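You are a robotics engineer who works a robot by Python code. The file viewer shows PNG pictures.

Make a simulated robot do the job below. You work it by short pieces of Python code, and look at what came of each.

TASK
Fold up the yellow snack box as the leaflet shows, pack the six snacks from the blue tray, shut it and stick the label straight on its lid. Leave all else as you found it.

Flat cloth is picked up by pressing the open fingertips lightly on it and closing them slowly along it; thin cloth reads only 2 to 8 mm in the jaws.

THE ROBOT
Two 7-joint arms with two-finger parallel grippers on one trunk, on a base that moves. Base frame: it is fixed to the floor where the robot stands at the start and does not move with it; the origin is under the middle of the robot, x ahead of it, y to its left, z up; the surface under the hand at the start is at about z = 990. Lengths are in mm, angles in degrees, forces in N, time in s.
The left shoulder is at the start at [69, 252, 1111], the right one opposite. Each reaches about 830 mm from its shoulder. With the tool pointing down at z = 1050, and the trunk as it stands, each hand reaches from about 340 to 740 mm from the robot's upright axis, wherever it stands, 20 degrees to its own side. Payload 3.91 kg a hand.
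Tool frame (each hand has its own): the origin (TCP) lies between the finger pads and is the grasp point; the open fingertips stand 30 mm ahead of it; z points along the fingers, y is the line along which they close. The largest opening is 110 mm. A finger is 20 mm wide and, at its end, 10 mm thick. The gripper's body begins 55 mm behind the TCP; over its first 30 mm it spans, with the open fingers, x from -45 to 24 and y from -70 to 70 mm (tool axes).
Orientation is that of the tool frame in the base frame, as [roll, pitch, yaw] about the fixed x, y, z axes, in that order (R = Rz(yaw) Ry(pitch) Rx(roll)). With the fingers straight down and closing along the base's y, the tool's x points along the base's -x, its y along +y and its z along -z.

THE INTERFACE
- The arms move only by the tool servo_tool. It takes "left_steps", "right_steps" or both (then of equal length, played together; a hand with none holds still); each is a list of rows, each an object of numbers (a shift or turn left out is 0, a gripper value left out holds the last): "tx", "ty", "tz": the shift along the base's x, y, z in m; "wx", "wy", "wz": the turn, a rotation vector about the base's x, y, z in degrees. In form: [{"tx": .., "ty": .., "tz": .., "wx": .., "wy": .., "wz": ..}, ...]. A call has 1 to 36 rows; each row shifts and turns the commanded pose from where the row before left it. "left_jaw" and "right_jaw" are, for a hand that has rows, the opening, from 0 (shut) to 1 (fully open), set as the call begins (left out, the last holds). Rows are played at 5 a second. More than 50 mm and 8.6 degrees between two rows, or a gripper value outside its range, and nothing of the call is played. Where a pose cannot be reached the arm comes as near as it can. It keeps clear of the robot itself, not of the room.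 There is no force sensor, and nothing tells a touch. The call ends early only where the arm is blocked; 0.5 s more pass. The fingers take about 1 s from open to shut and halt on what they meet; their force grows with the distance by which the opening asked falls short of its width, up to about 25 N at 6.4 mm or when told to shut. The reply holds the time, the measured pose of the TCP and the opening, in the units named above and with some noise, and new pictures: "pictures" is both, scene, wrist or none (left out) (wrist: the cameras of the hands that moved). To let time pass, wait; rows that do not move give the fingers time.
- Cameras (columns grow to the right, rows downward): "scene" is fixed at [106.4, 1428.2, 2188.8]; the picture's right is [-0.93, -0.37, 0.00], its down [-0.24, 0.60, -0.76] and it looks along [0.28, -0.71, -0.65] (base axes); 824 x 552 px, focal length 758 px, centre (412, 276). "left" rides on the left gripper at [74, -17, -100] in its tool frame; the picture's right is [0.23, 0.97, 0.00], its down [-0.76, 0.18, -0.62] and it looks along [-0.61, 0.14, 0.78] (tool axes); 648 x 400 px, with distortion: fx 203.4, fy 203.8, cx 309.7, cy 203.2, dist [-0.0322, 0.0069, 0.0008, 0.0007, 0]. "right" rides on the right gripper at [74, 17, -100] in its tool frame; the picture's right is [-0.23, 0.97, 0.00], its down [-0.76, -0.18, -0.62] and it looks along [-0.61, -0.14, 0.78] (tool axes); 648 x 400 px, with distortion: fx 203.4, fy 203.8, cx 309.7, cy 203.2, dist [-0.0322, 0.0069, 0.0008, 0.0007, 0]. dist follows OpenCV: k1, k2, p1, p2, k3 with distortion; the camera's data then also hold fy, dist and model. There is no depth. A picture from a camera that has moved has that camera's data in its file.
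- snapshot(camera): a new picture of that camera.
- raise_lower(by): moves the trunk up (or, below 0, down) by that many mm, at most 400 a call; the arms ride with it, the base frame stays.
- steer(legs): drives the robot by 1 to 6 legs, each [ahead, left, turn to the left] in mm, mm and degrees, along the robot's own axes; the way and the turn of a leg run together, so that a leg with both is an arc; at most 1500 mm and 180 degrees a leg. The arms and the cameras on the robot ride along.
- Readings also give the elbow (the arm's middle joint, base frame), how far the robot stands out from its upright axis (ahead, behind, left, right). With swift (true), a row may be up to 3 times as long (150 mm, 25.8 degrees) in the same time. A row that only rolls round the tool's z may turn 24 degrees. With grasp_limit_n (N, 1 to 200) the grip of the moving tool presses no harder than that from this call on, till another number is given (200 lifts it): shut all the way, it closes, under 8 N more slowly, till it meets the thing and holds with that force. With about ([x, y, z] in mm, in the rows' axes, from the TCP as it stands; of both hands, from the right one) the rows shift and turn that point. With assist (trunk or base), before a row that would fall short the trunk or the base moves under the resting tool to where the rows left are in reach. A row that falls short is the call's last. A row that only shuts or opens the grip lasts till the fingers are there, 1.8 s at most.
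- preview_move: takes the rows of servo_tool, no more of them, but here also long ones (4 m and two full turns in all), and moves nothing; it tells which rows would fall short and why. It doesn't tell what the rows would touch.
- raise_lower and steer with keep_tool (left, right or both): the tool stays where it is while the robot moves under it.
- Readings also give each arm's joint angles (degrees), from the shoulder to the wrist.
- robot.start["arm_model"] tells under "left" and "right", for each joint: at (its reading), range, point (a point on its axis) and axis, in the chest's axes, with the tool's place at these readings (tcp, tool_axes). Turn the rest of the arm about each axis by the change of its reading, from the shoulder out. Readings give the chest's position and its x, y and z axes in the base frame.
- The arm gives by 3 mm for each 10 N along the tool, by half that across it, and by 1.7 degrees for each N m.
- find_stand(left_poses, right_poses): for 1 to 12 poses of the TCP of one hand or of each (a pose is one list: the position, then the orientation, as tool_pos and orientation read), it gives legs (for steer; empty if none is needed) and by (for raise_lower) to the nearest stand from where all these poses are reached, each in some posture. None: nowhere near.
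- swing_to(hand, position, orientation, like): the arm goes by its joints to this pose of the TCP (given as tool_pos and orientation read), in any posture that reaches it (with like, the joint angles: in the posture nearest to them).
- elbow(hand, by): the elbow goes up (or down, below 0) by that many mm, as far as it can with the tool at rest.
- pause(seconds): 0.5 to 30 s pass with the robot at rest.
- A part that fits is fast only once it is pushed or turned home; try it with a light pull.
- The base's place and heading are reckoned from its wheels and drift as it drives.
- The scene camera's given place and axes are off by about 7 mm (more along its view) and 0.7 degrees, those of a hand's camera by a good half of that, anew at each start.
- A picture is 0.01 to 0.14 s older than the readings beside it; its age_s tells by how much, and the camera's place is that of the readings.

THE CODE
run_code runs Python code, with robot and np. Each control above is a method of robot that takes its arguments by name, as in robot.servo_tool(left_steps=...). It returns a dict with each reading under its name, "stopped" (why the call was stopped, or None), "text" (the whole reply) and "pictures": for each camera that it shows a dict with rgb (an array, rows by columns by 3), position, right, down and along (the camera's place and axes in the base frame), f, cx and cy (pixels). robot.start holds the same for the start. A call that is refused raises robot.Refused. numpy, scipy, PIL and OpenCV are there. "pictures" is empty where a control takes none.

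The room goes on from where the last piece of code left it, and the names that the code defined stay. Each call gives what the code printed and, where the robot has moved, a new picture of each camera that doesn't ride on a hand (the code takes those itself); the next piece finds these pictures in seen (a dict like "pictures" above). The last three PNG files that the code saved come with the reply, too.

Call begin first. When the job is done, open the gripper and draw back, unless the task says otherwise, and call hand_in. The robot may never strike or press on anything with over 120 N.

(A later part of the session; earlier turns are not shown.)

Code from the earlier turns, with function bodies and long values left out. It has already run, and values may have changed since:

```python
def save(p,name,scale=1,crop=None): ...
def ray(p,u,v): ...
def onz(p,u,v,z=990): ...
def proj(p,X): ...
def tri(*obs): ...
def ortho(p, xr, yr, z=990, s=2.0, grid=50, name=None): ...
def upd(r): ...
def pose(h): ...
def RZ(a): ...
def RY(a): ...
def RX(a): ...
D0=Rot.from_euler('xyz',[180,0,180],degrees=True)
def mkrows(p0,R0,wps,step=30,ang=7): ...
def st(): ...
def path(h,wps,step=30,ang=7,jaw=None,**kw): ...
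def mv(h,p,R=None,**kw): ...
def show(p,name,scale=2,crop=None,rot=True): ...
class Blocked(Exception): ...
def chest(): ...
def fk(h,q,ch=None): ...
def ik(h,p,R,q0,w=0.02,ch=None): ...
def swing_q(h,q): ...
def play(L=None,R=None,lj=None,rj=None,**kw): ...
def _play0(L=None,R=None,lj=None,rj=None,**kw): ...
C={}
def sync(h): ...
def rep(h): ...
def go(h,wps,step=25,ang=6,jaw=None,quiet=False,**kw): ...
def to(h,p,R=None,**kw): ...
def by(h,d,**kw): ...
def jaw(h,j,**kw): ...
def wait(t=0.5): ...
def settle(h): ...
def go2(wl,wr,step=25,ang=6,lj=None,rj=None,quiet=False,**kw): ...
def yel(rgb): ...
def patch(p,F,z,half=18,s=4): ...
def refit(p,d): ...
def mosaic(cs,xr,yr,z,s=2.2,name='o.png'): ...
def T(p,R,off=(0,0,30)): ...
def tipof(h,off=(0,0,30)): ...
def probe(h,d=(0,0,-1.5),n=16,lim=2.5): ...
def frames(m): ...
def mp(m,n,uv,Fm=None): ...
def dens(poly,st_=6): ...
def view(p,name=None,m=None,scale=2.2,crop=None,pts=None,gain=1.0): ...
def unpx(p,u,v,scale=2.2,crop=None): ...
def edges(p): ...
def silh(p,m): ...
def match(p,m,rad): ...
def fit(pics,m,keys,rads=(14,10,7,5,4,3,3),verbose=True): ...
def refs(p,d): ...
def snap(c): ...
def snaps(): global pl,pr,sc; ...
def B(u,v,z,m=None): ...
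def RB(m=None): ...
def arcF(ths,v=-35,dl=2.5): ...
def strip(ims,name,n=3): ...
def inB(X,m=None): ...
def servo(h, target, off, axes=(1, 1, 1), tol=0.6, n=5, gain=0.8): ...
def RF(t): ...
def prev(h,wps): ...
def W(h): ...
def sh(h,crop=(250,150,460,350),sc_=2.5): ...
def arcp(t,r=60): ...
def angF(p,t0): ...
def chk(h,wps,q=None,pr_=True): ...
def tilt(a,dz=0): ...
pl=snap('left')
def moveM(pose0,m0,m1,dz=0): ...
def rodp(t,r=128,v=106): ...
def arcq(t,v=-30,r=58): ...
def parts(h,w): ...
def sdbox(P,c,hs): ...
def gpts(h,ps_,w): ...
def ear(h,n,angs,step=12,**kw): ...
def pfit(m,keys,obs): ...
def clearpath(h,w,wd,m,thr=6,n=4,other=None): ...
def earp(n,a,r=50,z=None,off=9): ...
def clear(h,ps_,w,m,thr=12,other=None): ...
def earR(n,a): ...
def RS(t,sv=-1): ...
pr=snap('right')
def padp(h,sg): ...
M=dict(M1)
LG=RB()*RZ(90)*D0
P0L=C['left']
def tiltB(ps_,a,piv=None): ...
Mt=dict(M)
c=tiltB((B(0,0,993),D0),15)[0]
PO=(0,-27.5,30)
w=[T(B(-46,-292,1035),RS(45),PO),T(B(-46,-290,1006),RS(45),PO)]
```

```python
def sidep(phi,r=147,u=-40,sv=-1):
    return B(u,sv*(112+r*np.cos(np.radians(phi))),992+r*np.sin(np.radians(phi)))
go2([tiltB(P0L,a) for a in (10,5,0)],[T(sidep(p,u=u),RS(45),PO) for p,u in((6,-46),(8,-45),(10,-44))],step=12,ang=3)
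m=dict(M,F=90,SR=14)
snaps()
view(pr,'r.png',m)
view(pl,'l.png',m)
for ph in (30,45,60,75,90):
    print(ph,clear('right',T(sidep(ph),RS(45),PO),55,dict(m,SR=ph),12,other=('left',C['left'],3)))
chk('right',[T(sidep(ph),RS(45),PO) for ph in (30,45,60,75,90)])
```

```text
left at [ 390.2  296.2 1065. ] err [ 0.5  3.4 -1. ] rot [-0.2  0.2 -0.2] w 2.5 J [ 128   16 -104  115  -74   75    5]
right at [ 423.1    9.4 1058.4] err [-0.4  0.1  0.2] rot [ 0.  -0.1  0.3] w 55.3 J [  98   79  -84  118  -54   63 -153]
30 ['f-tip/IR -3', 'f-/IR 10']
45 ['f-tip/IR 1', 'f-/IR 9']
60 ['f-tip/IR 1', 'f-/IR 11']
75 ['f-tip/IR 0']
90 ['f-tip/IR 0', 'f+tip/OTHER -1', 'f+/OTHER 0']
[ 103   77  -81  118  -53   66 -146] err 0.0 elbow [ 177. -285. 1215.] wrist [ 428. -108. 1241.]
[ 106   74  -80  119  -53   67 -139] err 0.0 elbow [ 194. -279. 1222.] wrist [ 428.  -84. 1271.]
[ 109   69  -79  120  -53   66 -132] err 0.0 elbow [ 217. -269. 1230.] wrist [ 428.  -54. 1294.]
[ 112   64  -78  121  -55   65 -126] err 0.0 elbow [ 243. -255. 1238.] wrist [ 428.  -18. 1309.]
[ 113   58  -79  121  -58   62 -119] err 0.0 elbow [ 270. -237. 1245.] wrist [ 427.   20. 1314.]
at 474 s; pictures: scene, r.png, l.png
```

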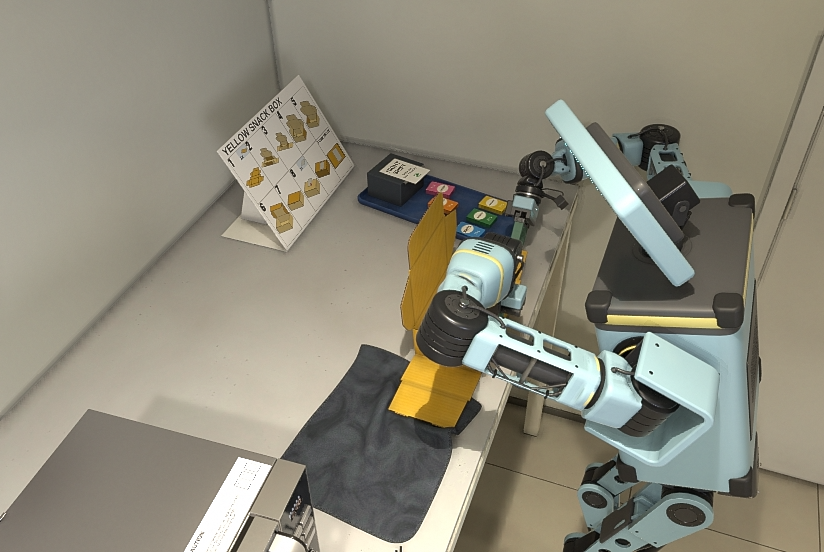

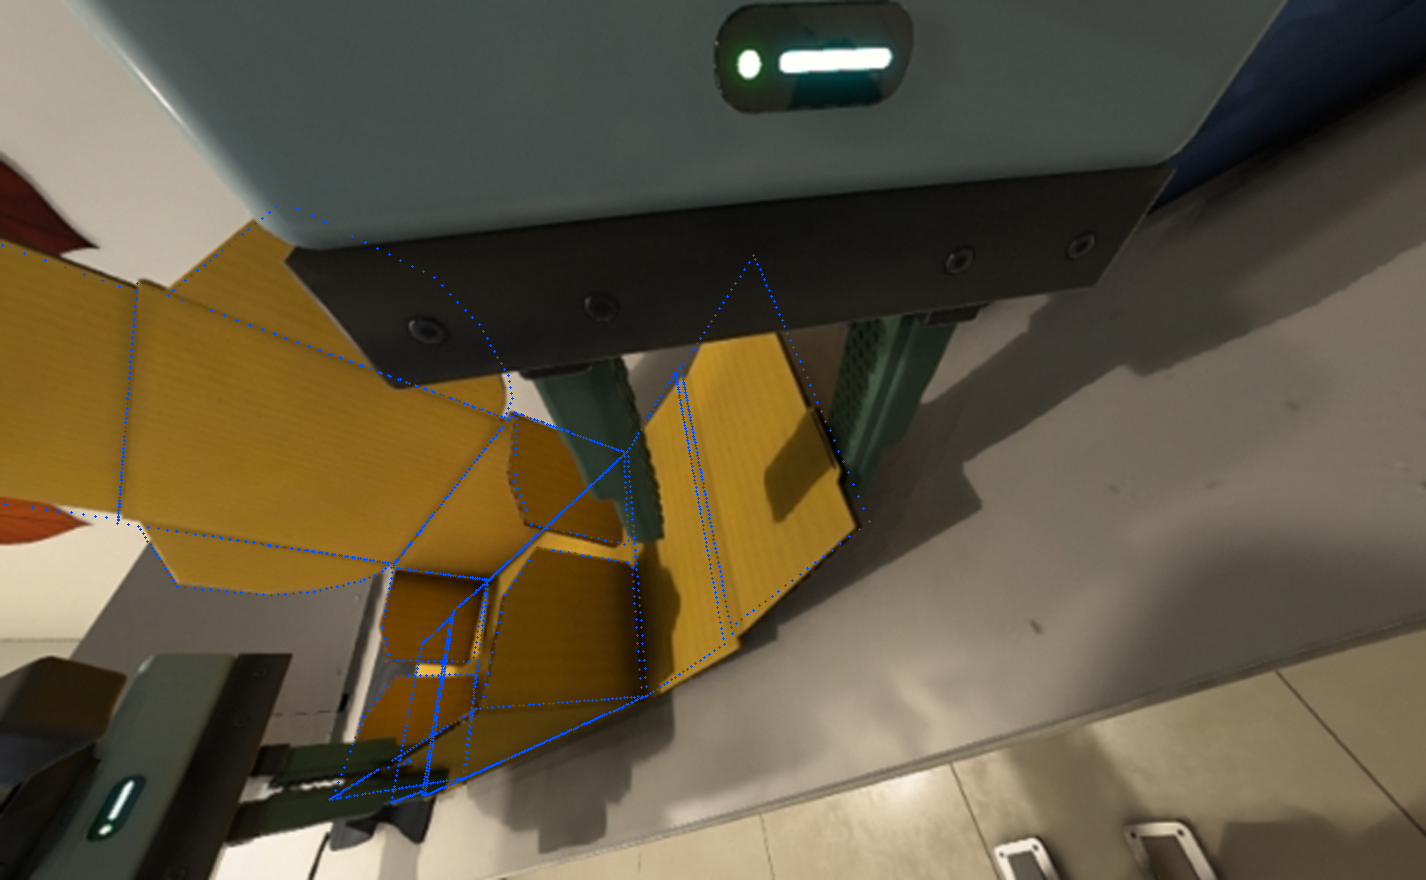

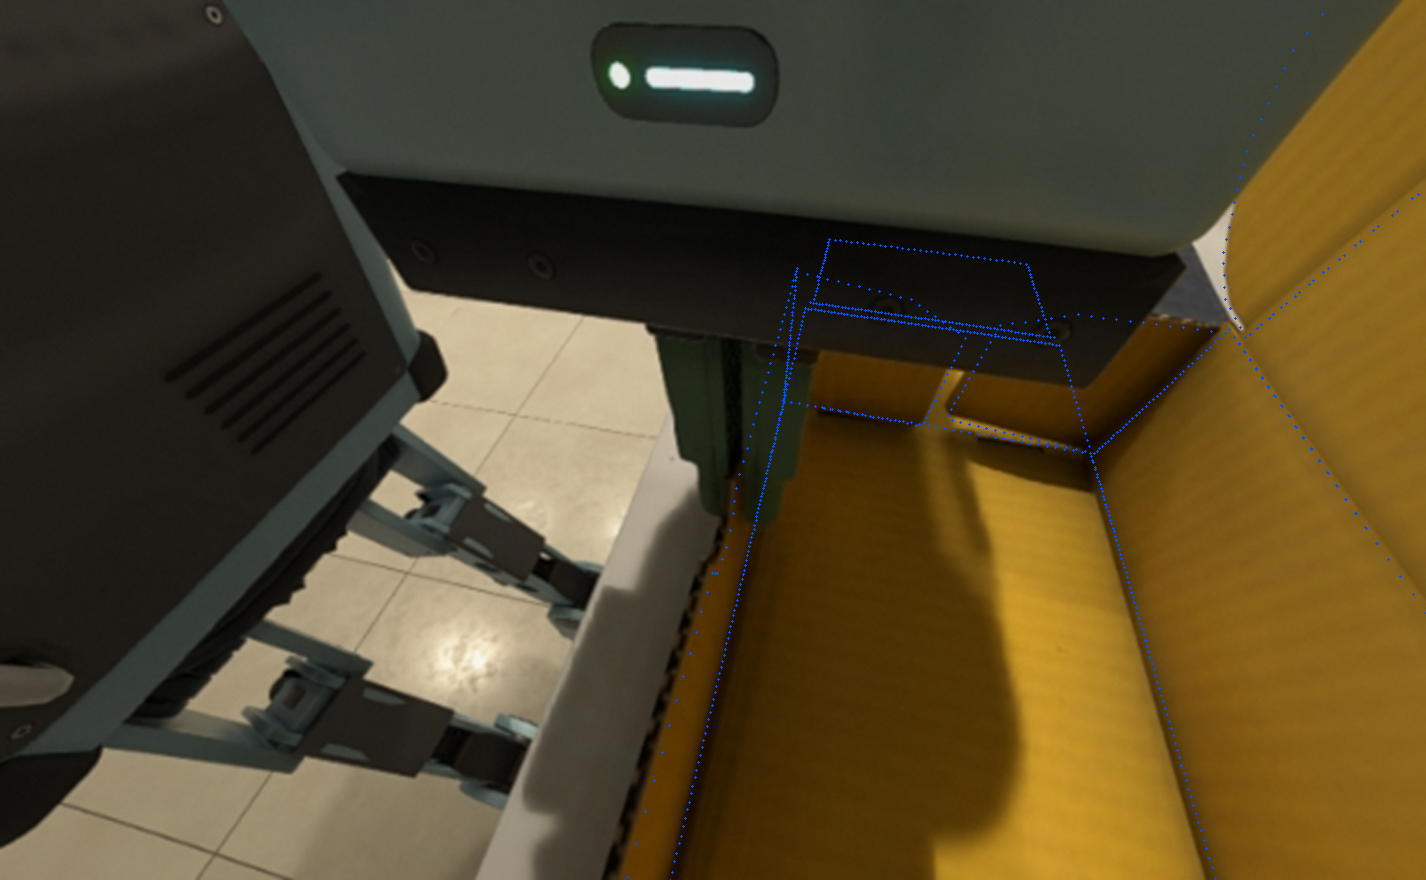

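```python
go('right',[T(sidep(p,r,-42),RS(45),PO) for p,r in((16,145),(24,143),(32,140),(40,137),(50,134))],step=12)
snaps()
m=dict(M,F=90,SR=45,PR=8,IR=8)
m=fit([pr],m,['SR','PR','IR'],(14,8,5)) if False else m
view(pr,'r.png',m)
```

```text
right at [ 424.    69.2 1134.5] err [-1.4  1.2 -0.8] rot [0.2 0.2 0.3] w 55.3 J [ 105   72  -78  121  -54   65 -136]
at 477 s; pictures: scene, r.png
```

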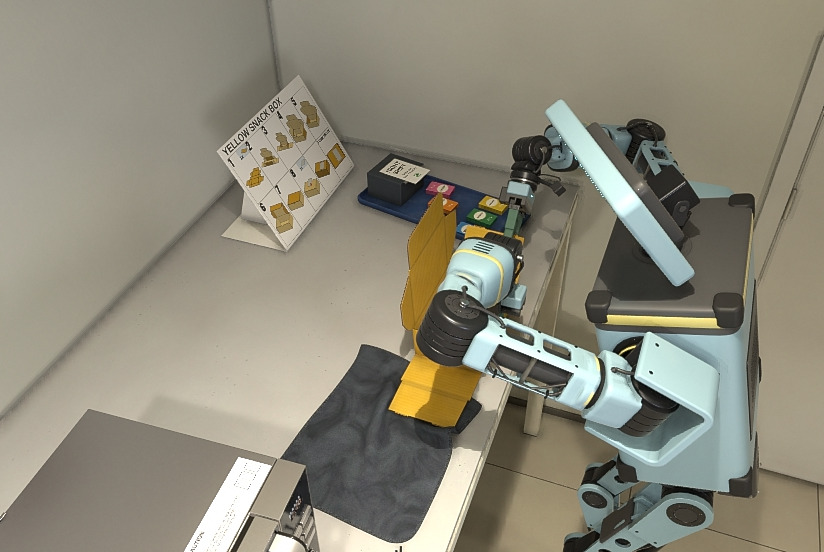

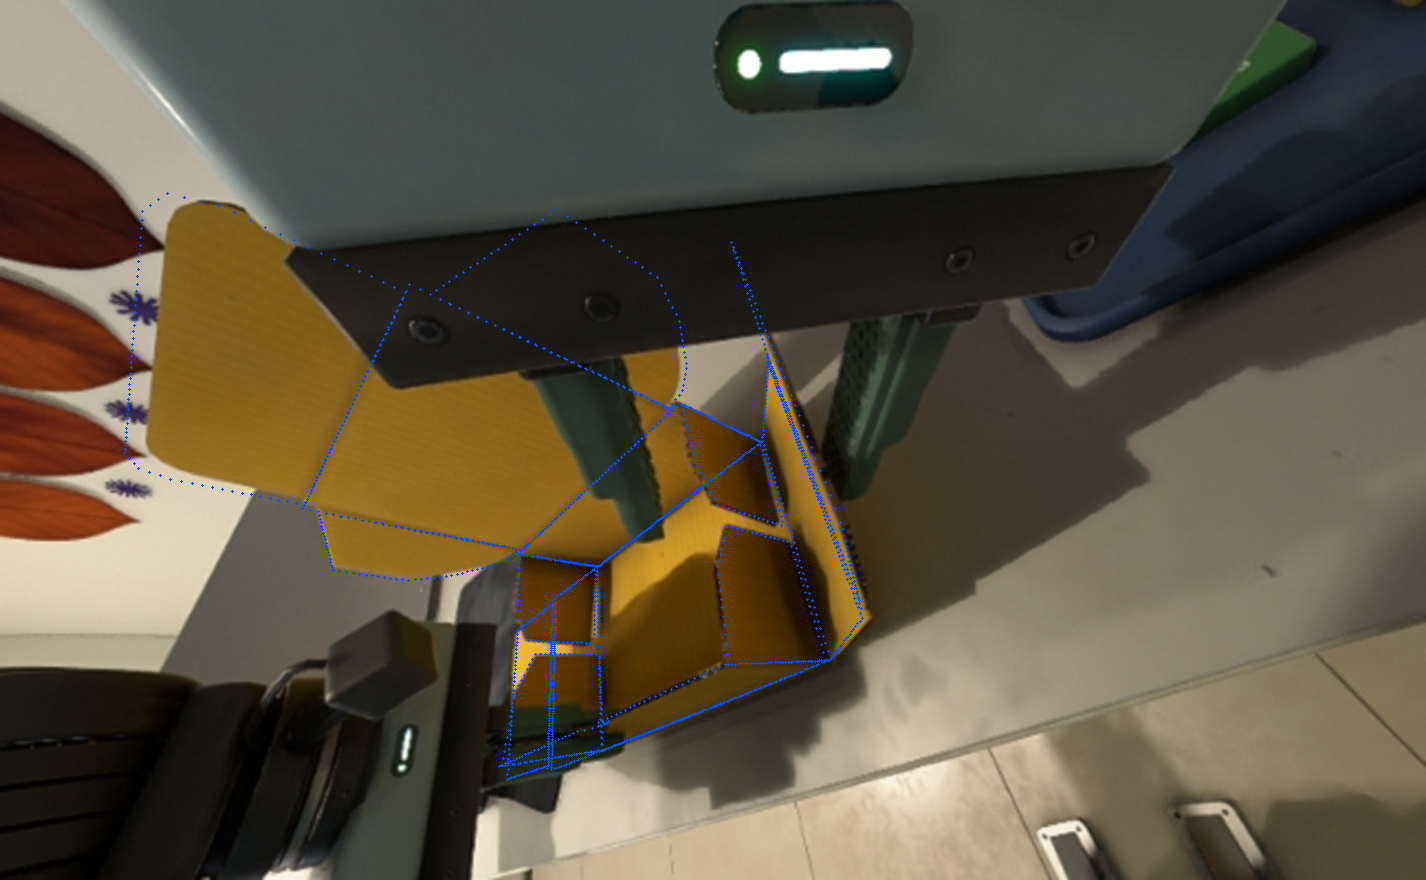

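```python
print(parts('left',3))
for t,wd in ((45,55),(30,33),(25,27),(20,27)):
  for ph,r in ((75,132),(92,130),(97,130)):
    print(t,wd,ph,clear('right',T(sidep(ph,r,-42),RS(t),(0,-wd/2,30)),wd,dict(M,F=90,SR=min(ph-7,90),PR=8,IR=8),20,other=('left',C['left'],3)))
```

```text
{'f+tip': ((0, 6.5, 17.5), (10, 5, 12.5)), 'f+': ((0, 10.5, -25), (10, 9, 30)), 'f-tip': ((0, -6.5, 17.5), (10, 5, 12.5)), 'f-': ((0, -10.5, -25), (10, 9, 30)), 'body': ((0, 0, -85), (24, 70, 30)), 'bump': ((-30, 0, -95), (15, 35, 40)), 'neck': ((0, 0, -135), (42, 42, 22)), 'wrist': ((0, 0, -190), (55, 55, 50)), 'cam': ((87, -17, -114), (22, 20, 22)), 'stalk': ((58, -8.5, -140), (22, 14, 20))}
45 55 75 ['f-tip/IR 1', 'f-/IR 14', 'f+tip/OTHER 18']
45 55 92 ['f-tip/IR -2', 'f-/IR 19', 'f+tip/OTHER -2', 'f+/OTHER -5']
45 55 97 ['f-tip/IR -2', 'f-/IR 20', 'f+tip/OTHER -0', 'f+/OTHER -7']
30 33 75 ['f-tip/IR 1', 'f-/IR 9']
30 33 92 ['f+tip/IR 14', 'f+/IR 14', 'f-tip/IR -1', 'f-/IR 15', 'f+tip/OTHER -5', 'f+/OTHER -5']
30 33 97 ['f+tip/IR 12', 'f+/IR 12', 'f-tip/IR -1', 'f-/IR 16', 'f+tip/OTHER -1', 'f+/OTHER -7', 'body/OTHER 15']
25 27 75 ['f+tip/IR 19', 'f+/IR 19', 'f-tip/IR 0', 'f-/IR 7']
25 27 92 ['f+tip/IR 10', 'f+/IR 10', 'f-tip/IR -1', 'f-/IR 13', 'f+tip/OTHER -0', 'f+/OTHER -2', 'body/OTHER 15']
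25 27 97 ['f+tip/IR 8', 'f+/IR 8', 'f-tip/IR -1', 'f-/IR 14', 'f+tip/OTHER 3', 'f+/OTHER -6', 'body/OTHER 7']
20 27 75 ['f-tip/IR -0', 'f-/IR 5']
20 27 92 ['f+tip/IR 13', 'f+/IR 13', 'f-tip/IR -1', 'f-/IR 11', 'f+tip/OTHER 1', 'f+/OTHER -6', 'body/OTHER 5']
20 27 97 ['f+tip/IR 11', 'f+/IR 10', 'f-tip/IR -1', 'f-/IR 13', 'f+tip/OTHER 1', 'f+/OTHER -7', 'body/OTHER 0', 'bump/OTHER 18']
at 477 s; pictures: none, as the robot has not moved
```

```python
for ph,r in ((78,122),(82,118),(85,112)):
    print(ph,clear('right',T(sidep(ph,r,-42),RS(45),PO),55,dict(M,F=90,SR=min(ph-7,90),PR=8,IR=8),20,other=('left',C['left'],3)))
go('right',[T(sidep(p,r,-42),RS(45),PO) for p,r in((60,130),(70,126),(79,122))],step=12)
snaps(); view(pr,'r0.png',dict(M,F=90,SR=73,PR=8,IR=8))
go('right',[T(sidep(p,r,-42),RS(45),PO) for p,r in((70,126),(60,132),(50,140),(42,150),(36,165),(34,185),(42,200))],step=15)
snaps()
m=dict(M,F=90,SR=35,PR=0,IR=0)
view(pr,'r.png',m)
```

```text
78 ['f-tip/IR -2', 'f-/IR 14', 'f+tip/OTHER 7']
82 ['f-tip/IR -0', 'f-/IR 14', 'f+tip/OTHER 1', 'f+/OTHER 12']
85 ['f-tip/IR -2', 'f-/IR 14', 'f+tip/OTHER 0', 'f+/OTHER 4']
right at [ 425.3  130.6 1152.9] err [ 0.1 -0.2  0.5] rot [0.2 0.2 0.3] w 55.2 J [ 111   63  -82  122  -58   60 -125]
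right at [ 424.7    5.4 1167.5] err [-0.9 -0.1  1. ] rot [0.3 0.2 0.3] w 55.1 J [ 107   78  -75  115  -48   75 -143]
at 482 s; pictures: scene, r0.png, r.png
```

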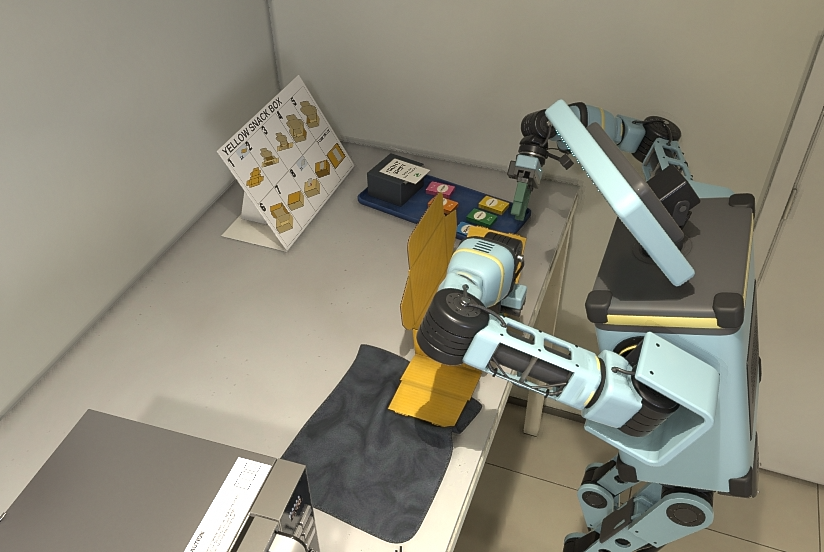

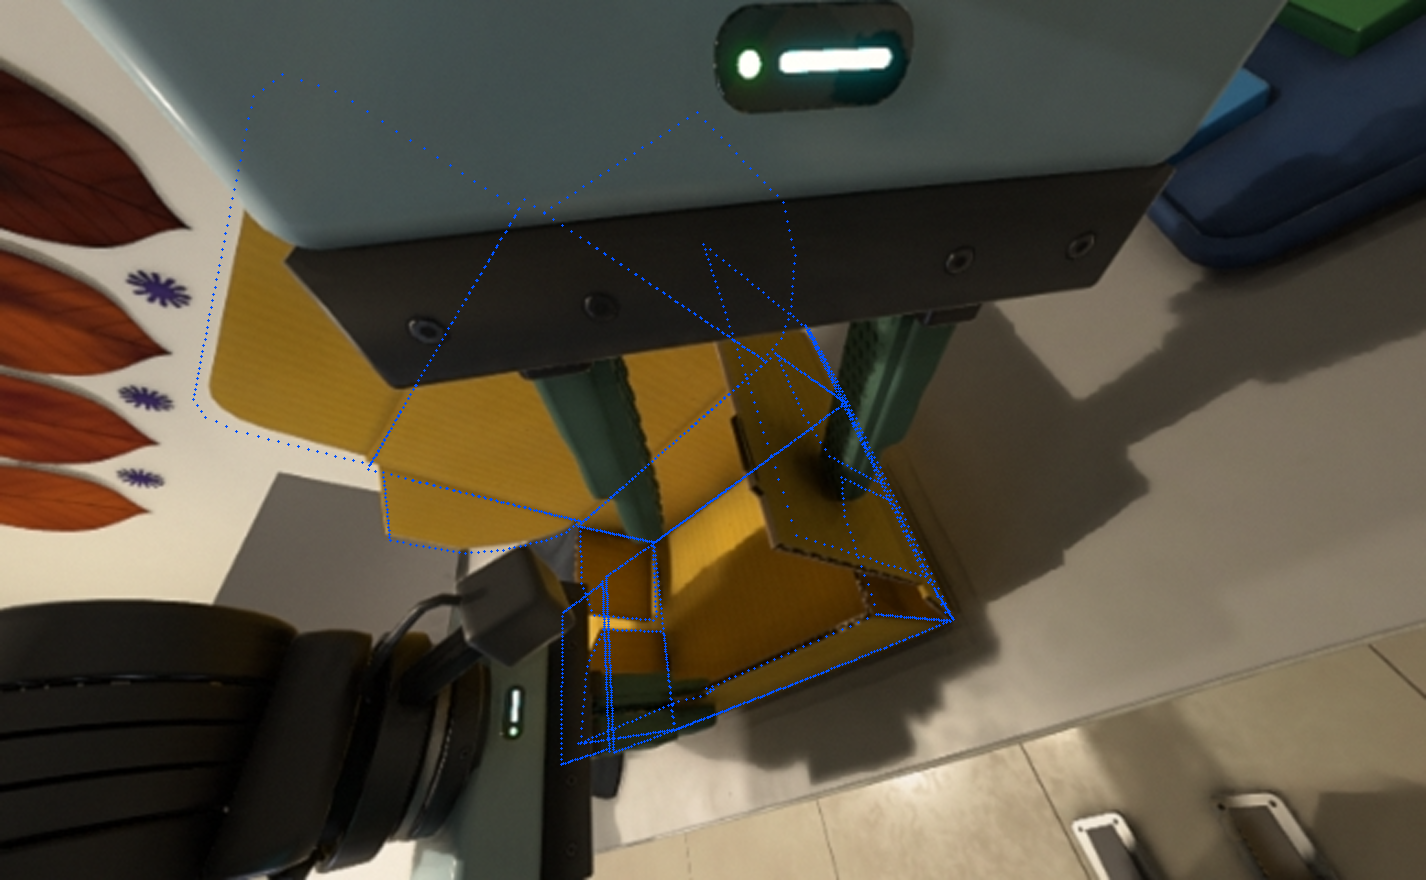

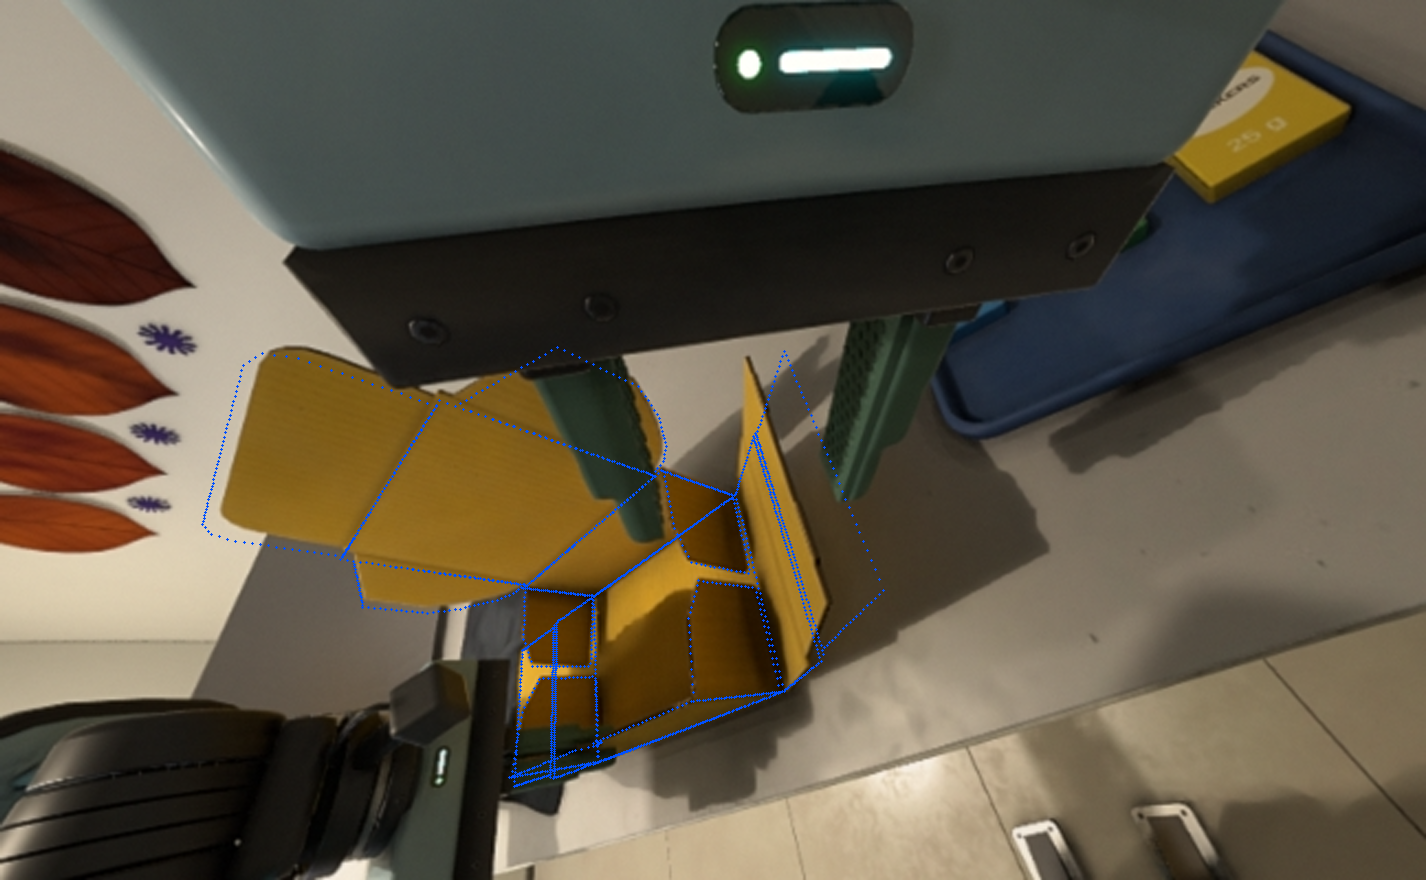

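```python
M=fit([pr],dict(M,F=90,SR=46,PR=1,IR=1),['SR','PR'],(10,7,5,3))
jaw('left',0.3)
go('left',[T(B(-77,25,1110),LG)],step=20)
POL=(0,27.5,30)
print(RS(45,1).apply([0,1,0]),RS(45,1).apply([0,0,1]))
wl=[T(B(-77,120,1150),RB()*RZ(60)*D0),T(B(-60,230,1140),RB()*RX(-25)*RZ(20)*D0),T(B(-46,295,1080),RS(45,1),POL)]
chk('left',wl); clearpath('left',wl,55,M,10)
RG=RB()*RZ(-90)*D0
wr=[T(B(-55,-230,1190),RB()*RX(30)*RZ(-25)*D0),T(B(-77,-110,1170),RB()*RX(10)*RZ(-70)*D0),T(B(-77,-45,1110),RG),T(B(-77,-45,1036),RG)]
chk('right',wr); clearpath('right',wr,33,M,10)
```

```text
{'x': 466.7, 'y': 268.0, 'yaw': 0.2, 'z': 993, 'F': 90, 'B': 88.9, 'lid': -1.0, 'WL': 7.3, 'pitch': 0, 'roll': 0, 'SL': 1, 'FL': 91, 'FR': 90, 'BL': 86, 'BR': 90, 'SR': 39.4, 'PR': 4.9, 'IR': 1} res 0.63 {'base': 67, 'F': 67, 'B': 25, 'BL': 15, 'IL': 32, 'WL': 36, 'FR': 1, 'BR': 24, 'SR': 53, 'PR': 5, 'IR': 84, 'WR': 26}
left at [ 390.4  296.8 1138.5] err [ 0.7  4.  -1.5] rot [ 0.1  0.2 -0.3] w 32.4 J [133  17 -97 111 -66  82   1]
[-0.   0.7 -0.7] [ 0.  -0.7 -0.7]
[133  33 -91 119 -64  91 -34] err 0.0 elbow [ 341.  692. 1350.] wrist [ 389.  388. 1370.]
[ 120   67  -82  124  -61   82 -100] err 0.0 elbow [ 229.  831. 1258.] wrist [ 406.  591. 1339.]
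[ 107   81  -84  118  -50   69 -148] err 0.0 elbow [ 158.  860. 1222.] wrist [ 419.  699. 1255.]
[ 120   69  -75  116  -54   88 -102] err 0.0 elbow [ 211. -270. 1257.] wrist [ 413.  -72. 1381.]
[132  43 -86 121 -62  88 -30] err 0.0 elbow [ 311. -174. 1331.] wrist [ 390.  120. 1387.]
[132  25 -96 117 -67  85  -1] err 0.0 elbow [ 359.  -84. 1348.] wrist [ 390.  223. 1330.]
[ 125   24 -102  120  -77   78    2] err 0.0 elbow [ 374.  -80. 1312.] wrist [ 390.  223. 1256.]
at 484 s; pictures: scene
```

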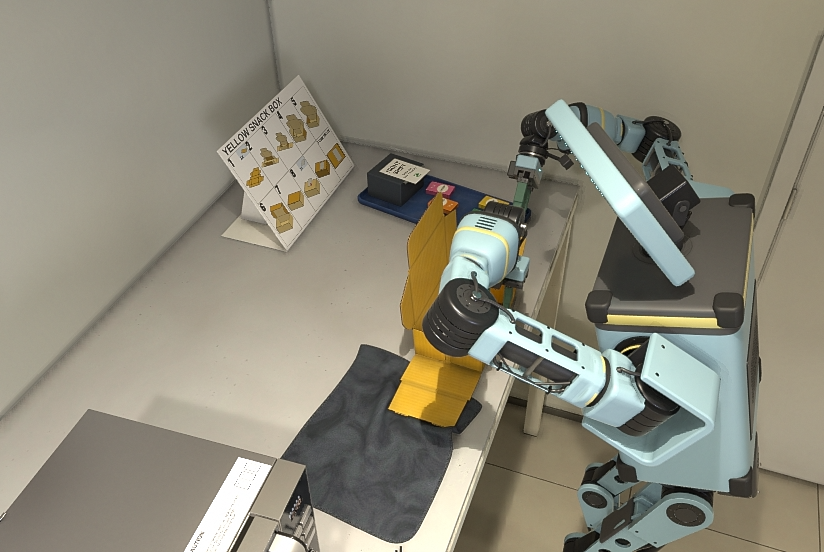

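```python
go('left',wl,step=30,ang=8,jaw=0.5)
go('right',wr[:3],step=30,ang=8,jaw=0.3)
snaps()
M=fit([pl,pr,sc],dict(M,F=87.5),['x','y','yaw','F','SR','PR','SL','lid'],(10,7,5,3))
view(pr,'r.png',M);view(pl,'l.png',M);view(sc,'c.png',M,3,(300,150,600,500))
print(inB(tipof('right')))
```

```text
left at [ 421.5  568.7 1119.9] err [ 1.7  4.1 -0.8] rot [-0.   0.  -0.2] w 54.4 J [ 104   82  -80  118  -50   70 -148]
right at [ 388.3  222.6 1142.9] err [-1.6 -0.2  2.9] rot [-0.1 -0.   0.2] w 33.1 J [133  25 -96 117 -67  84  -1]
{'x': 466.2, 'y': 267.2, 'yaw': -0.1, 'z': 993, 'F': 91.2, 'B': 88.9, 'lid': -4.2, 'WL': 7.3, 'pitch': 0, 'roll': 0, 'SL': 1.1, 'FL': 91, 'FR': 90, 'BL': 86, 'BR': 90, 'SR': 40.8, 'PR': 4.7, 'IR': 1} res 0.53 {'base': 153, 'F': 210, 'B': 28, 'lid': 9, 'tuck': 156, 'BL': 27, 'SL': 91, 'PL': 4, 'IL': 87, 'WL': 81, 'FR': 7, 'BR': 21, 'SR': 67, 'PR': 5, 'IR': 117, 'WR': 111}
[ -77.8  -44.8 1112.9]
at 491 s; pictures: scene, r.png, l.png, c.png
```

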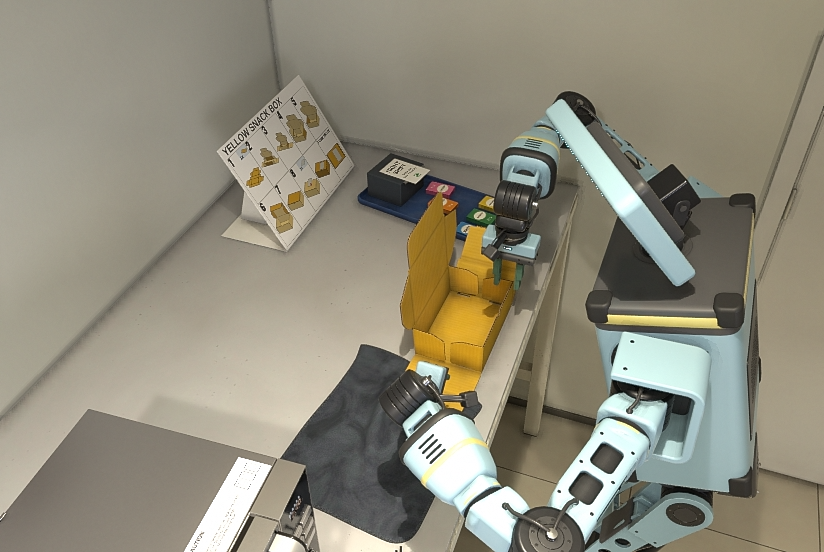

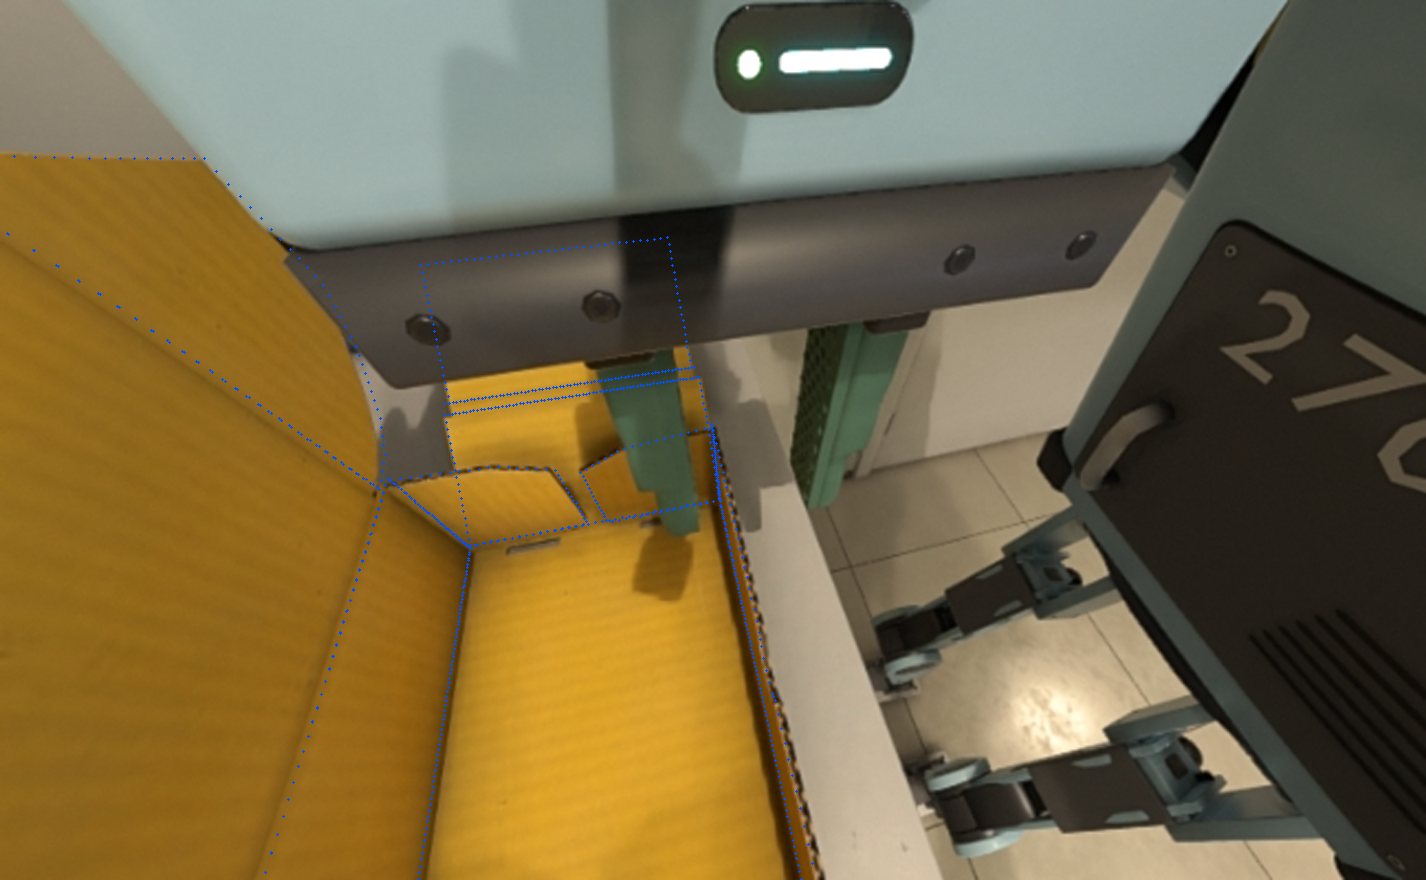

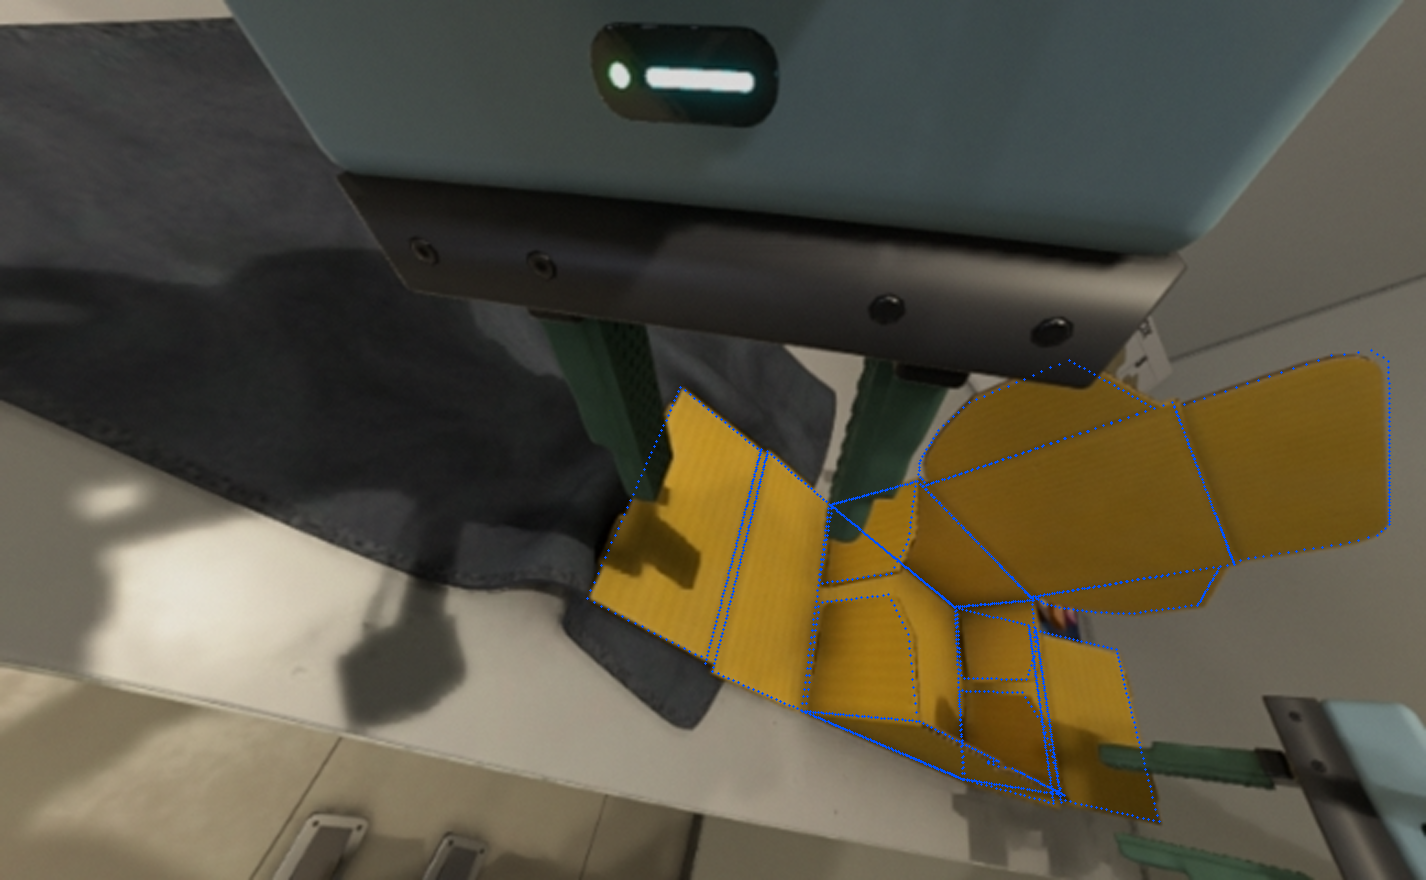

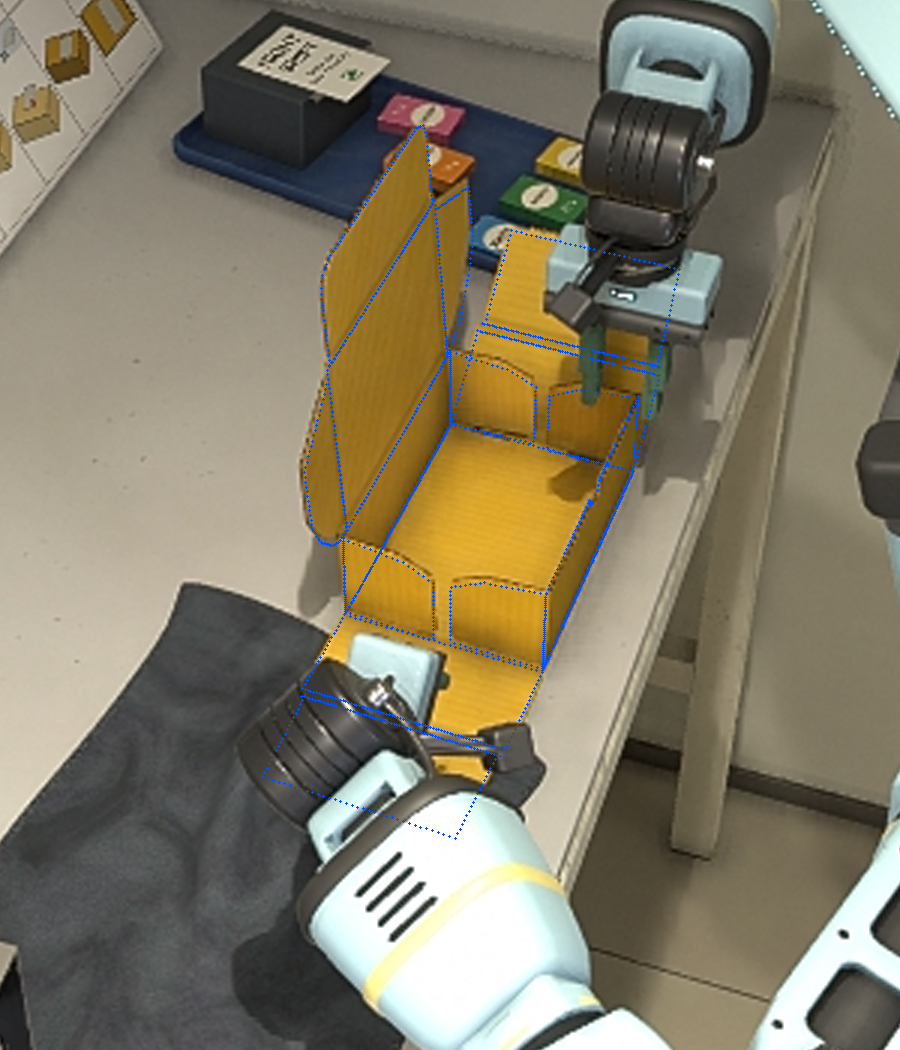

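```python
RG=RB()*RZ(-90)*D0
go('right',[T(B(-74.5,-50,1100),RG),T(B(-74.5,-50,1034),RG)],step=15)
print(inB(tipof('right')))
jaw('right',0); rep('right')
P0R=C['right']
go('right',[tiltB(P0R,a) for a in (4,8,12,15,18)],step=12,ang=3)
Mt=dict(M); c=tiltB((B(0,0,993),D0),18)[0]; Mt.update(x=c[0],y=c[1],z=c[2],pitch=18,F=90)
sync('left')
go('left',[T(B(-42,296,1045),RS(45,1),POL)],step=15)
print(inB(tipof('left',POL)))
snaps()
view(pl,'l.png',Mt,gain=1.5)
```

```text
right at [ 389.6  217.2 1067. ] err [-2.  -0.1  3. ] rot [-0.  -0.1  0. ] w 33.1 J [ 126   25 -103  121  -77   77    2]
[ -76.4  -50.1 1037. ]
right at [ 389.7  217.1 1066.9] err [-1.9 -0.2  2.9] rot [-0.  -0.1  0. ] w 2.5 J [ 126   25 -103  121  -77   77    2]
right at [ 420.4  218.6 1109.8] err [-1.1  1.3  2.9] rot [ 0.4 -0.4 -0.1] w 2.8 J [126  23 -99 102 -57  89 -14]
left at [ 427.4  566.2 1084.6] err [ 2.5  1.2 -1.1] rot [ 0.1 -0.1  0.2] w 54.4 J [ 102   81  -84  117  -52   66 -152]
[ -39.4  297.3 1043.9]
at 496 s; pictures: scene, l.png
```

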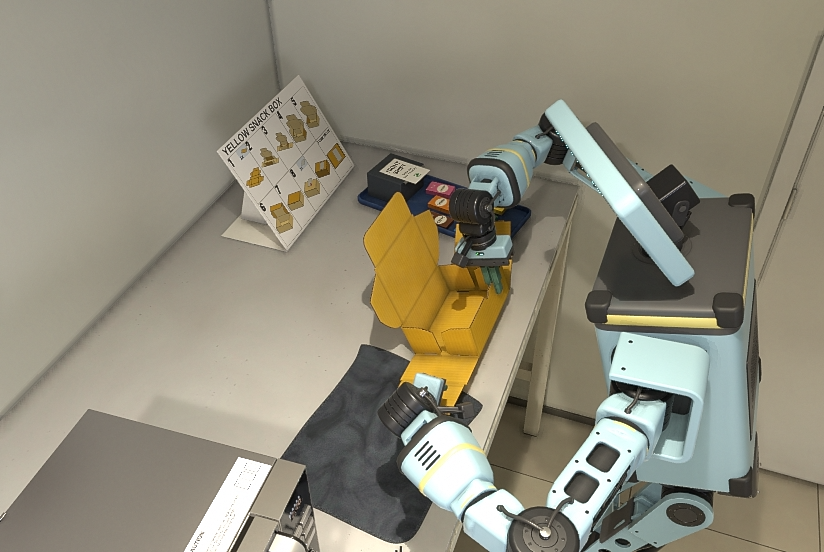

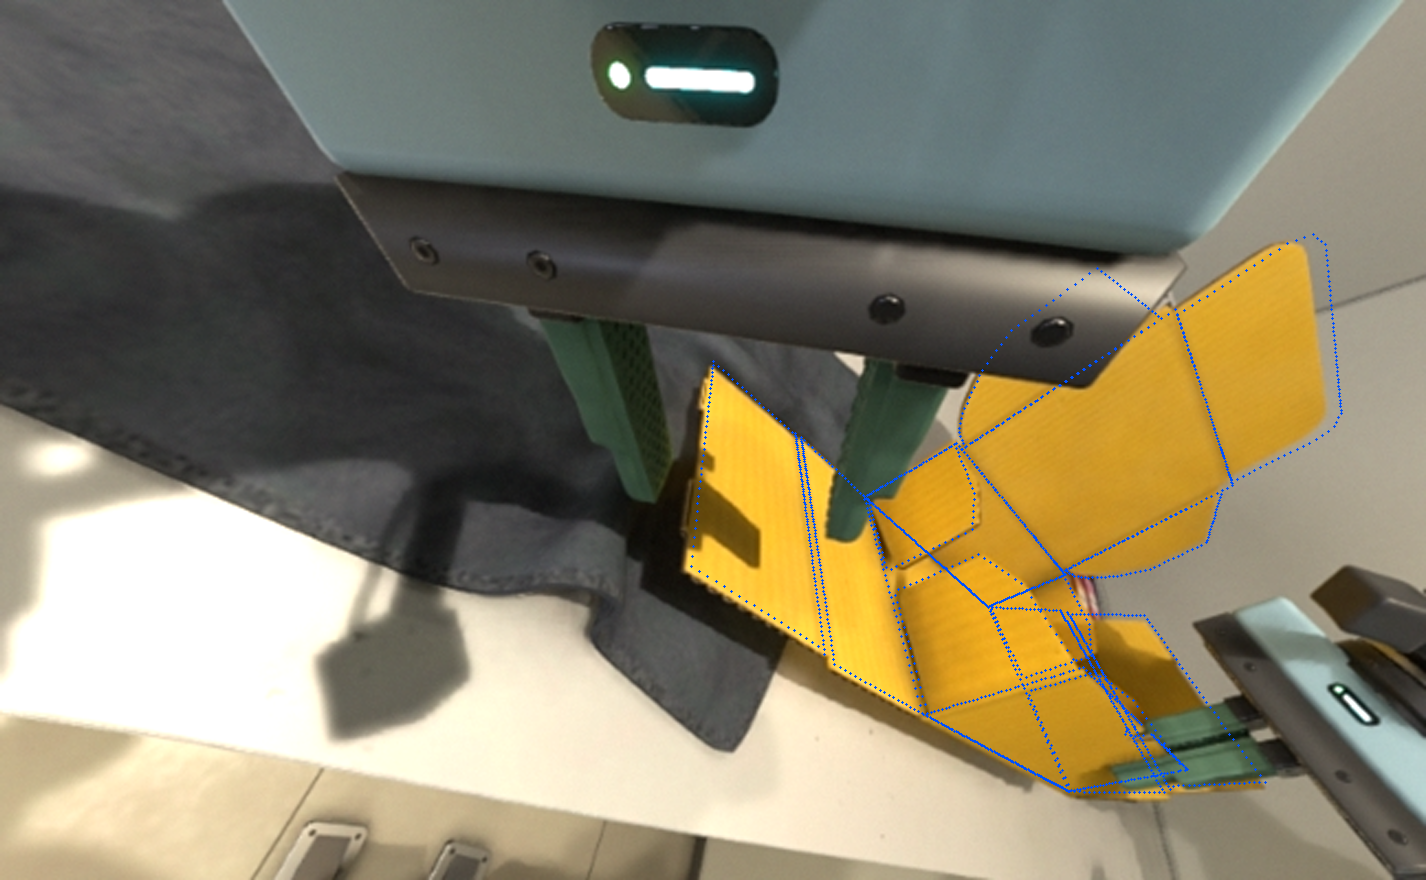

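```python
go('left',[T(B(-44,289,1016),RS(45,1),POL),T(B(-44,260,1014),RS(45,1),POL)],step=10)
print(inB(tipof('left',POL)))
snaps(); view(pl,'l0.png',Mt,gain=1.5)
go2([T(sidep(p,146,-44,1),RS(45,1),POL) for p in (10,12,14,16)],[tiltB(P0R,a) for a in (14,10,5,0)],step=12,ang=3)
snaps(); view(pl,'l.png',dict(M,SL=14,PL=4,IL=4),gain=1.3)
```

```text
left at [ 425.2  529.5 1053. ] err [ 2.4  0.5 -1.7] rot [ 0.2 -0.   0.2] w 54.5 J [  98   77  -85  120  -57   59 -148]
[ -41.6  260.6 1012.3]
left at [ 424.3  521.7 1073.2] err [1.5 0.3 0.3] rot [0.2 0.1 0.1] w 54.6 J [ 100   76  -84  121  -57   60 -145]
right at [ 391.   217.8 1066.7] err [-0.6  0.5  2.7] rot [ 0.5 -0.1 -0.2] w 2.8 J [ 127   25 -104  121  -76   76    2]
at 500 s; pictures: scene, l0.png, l.png
```

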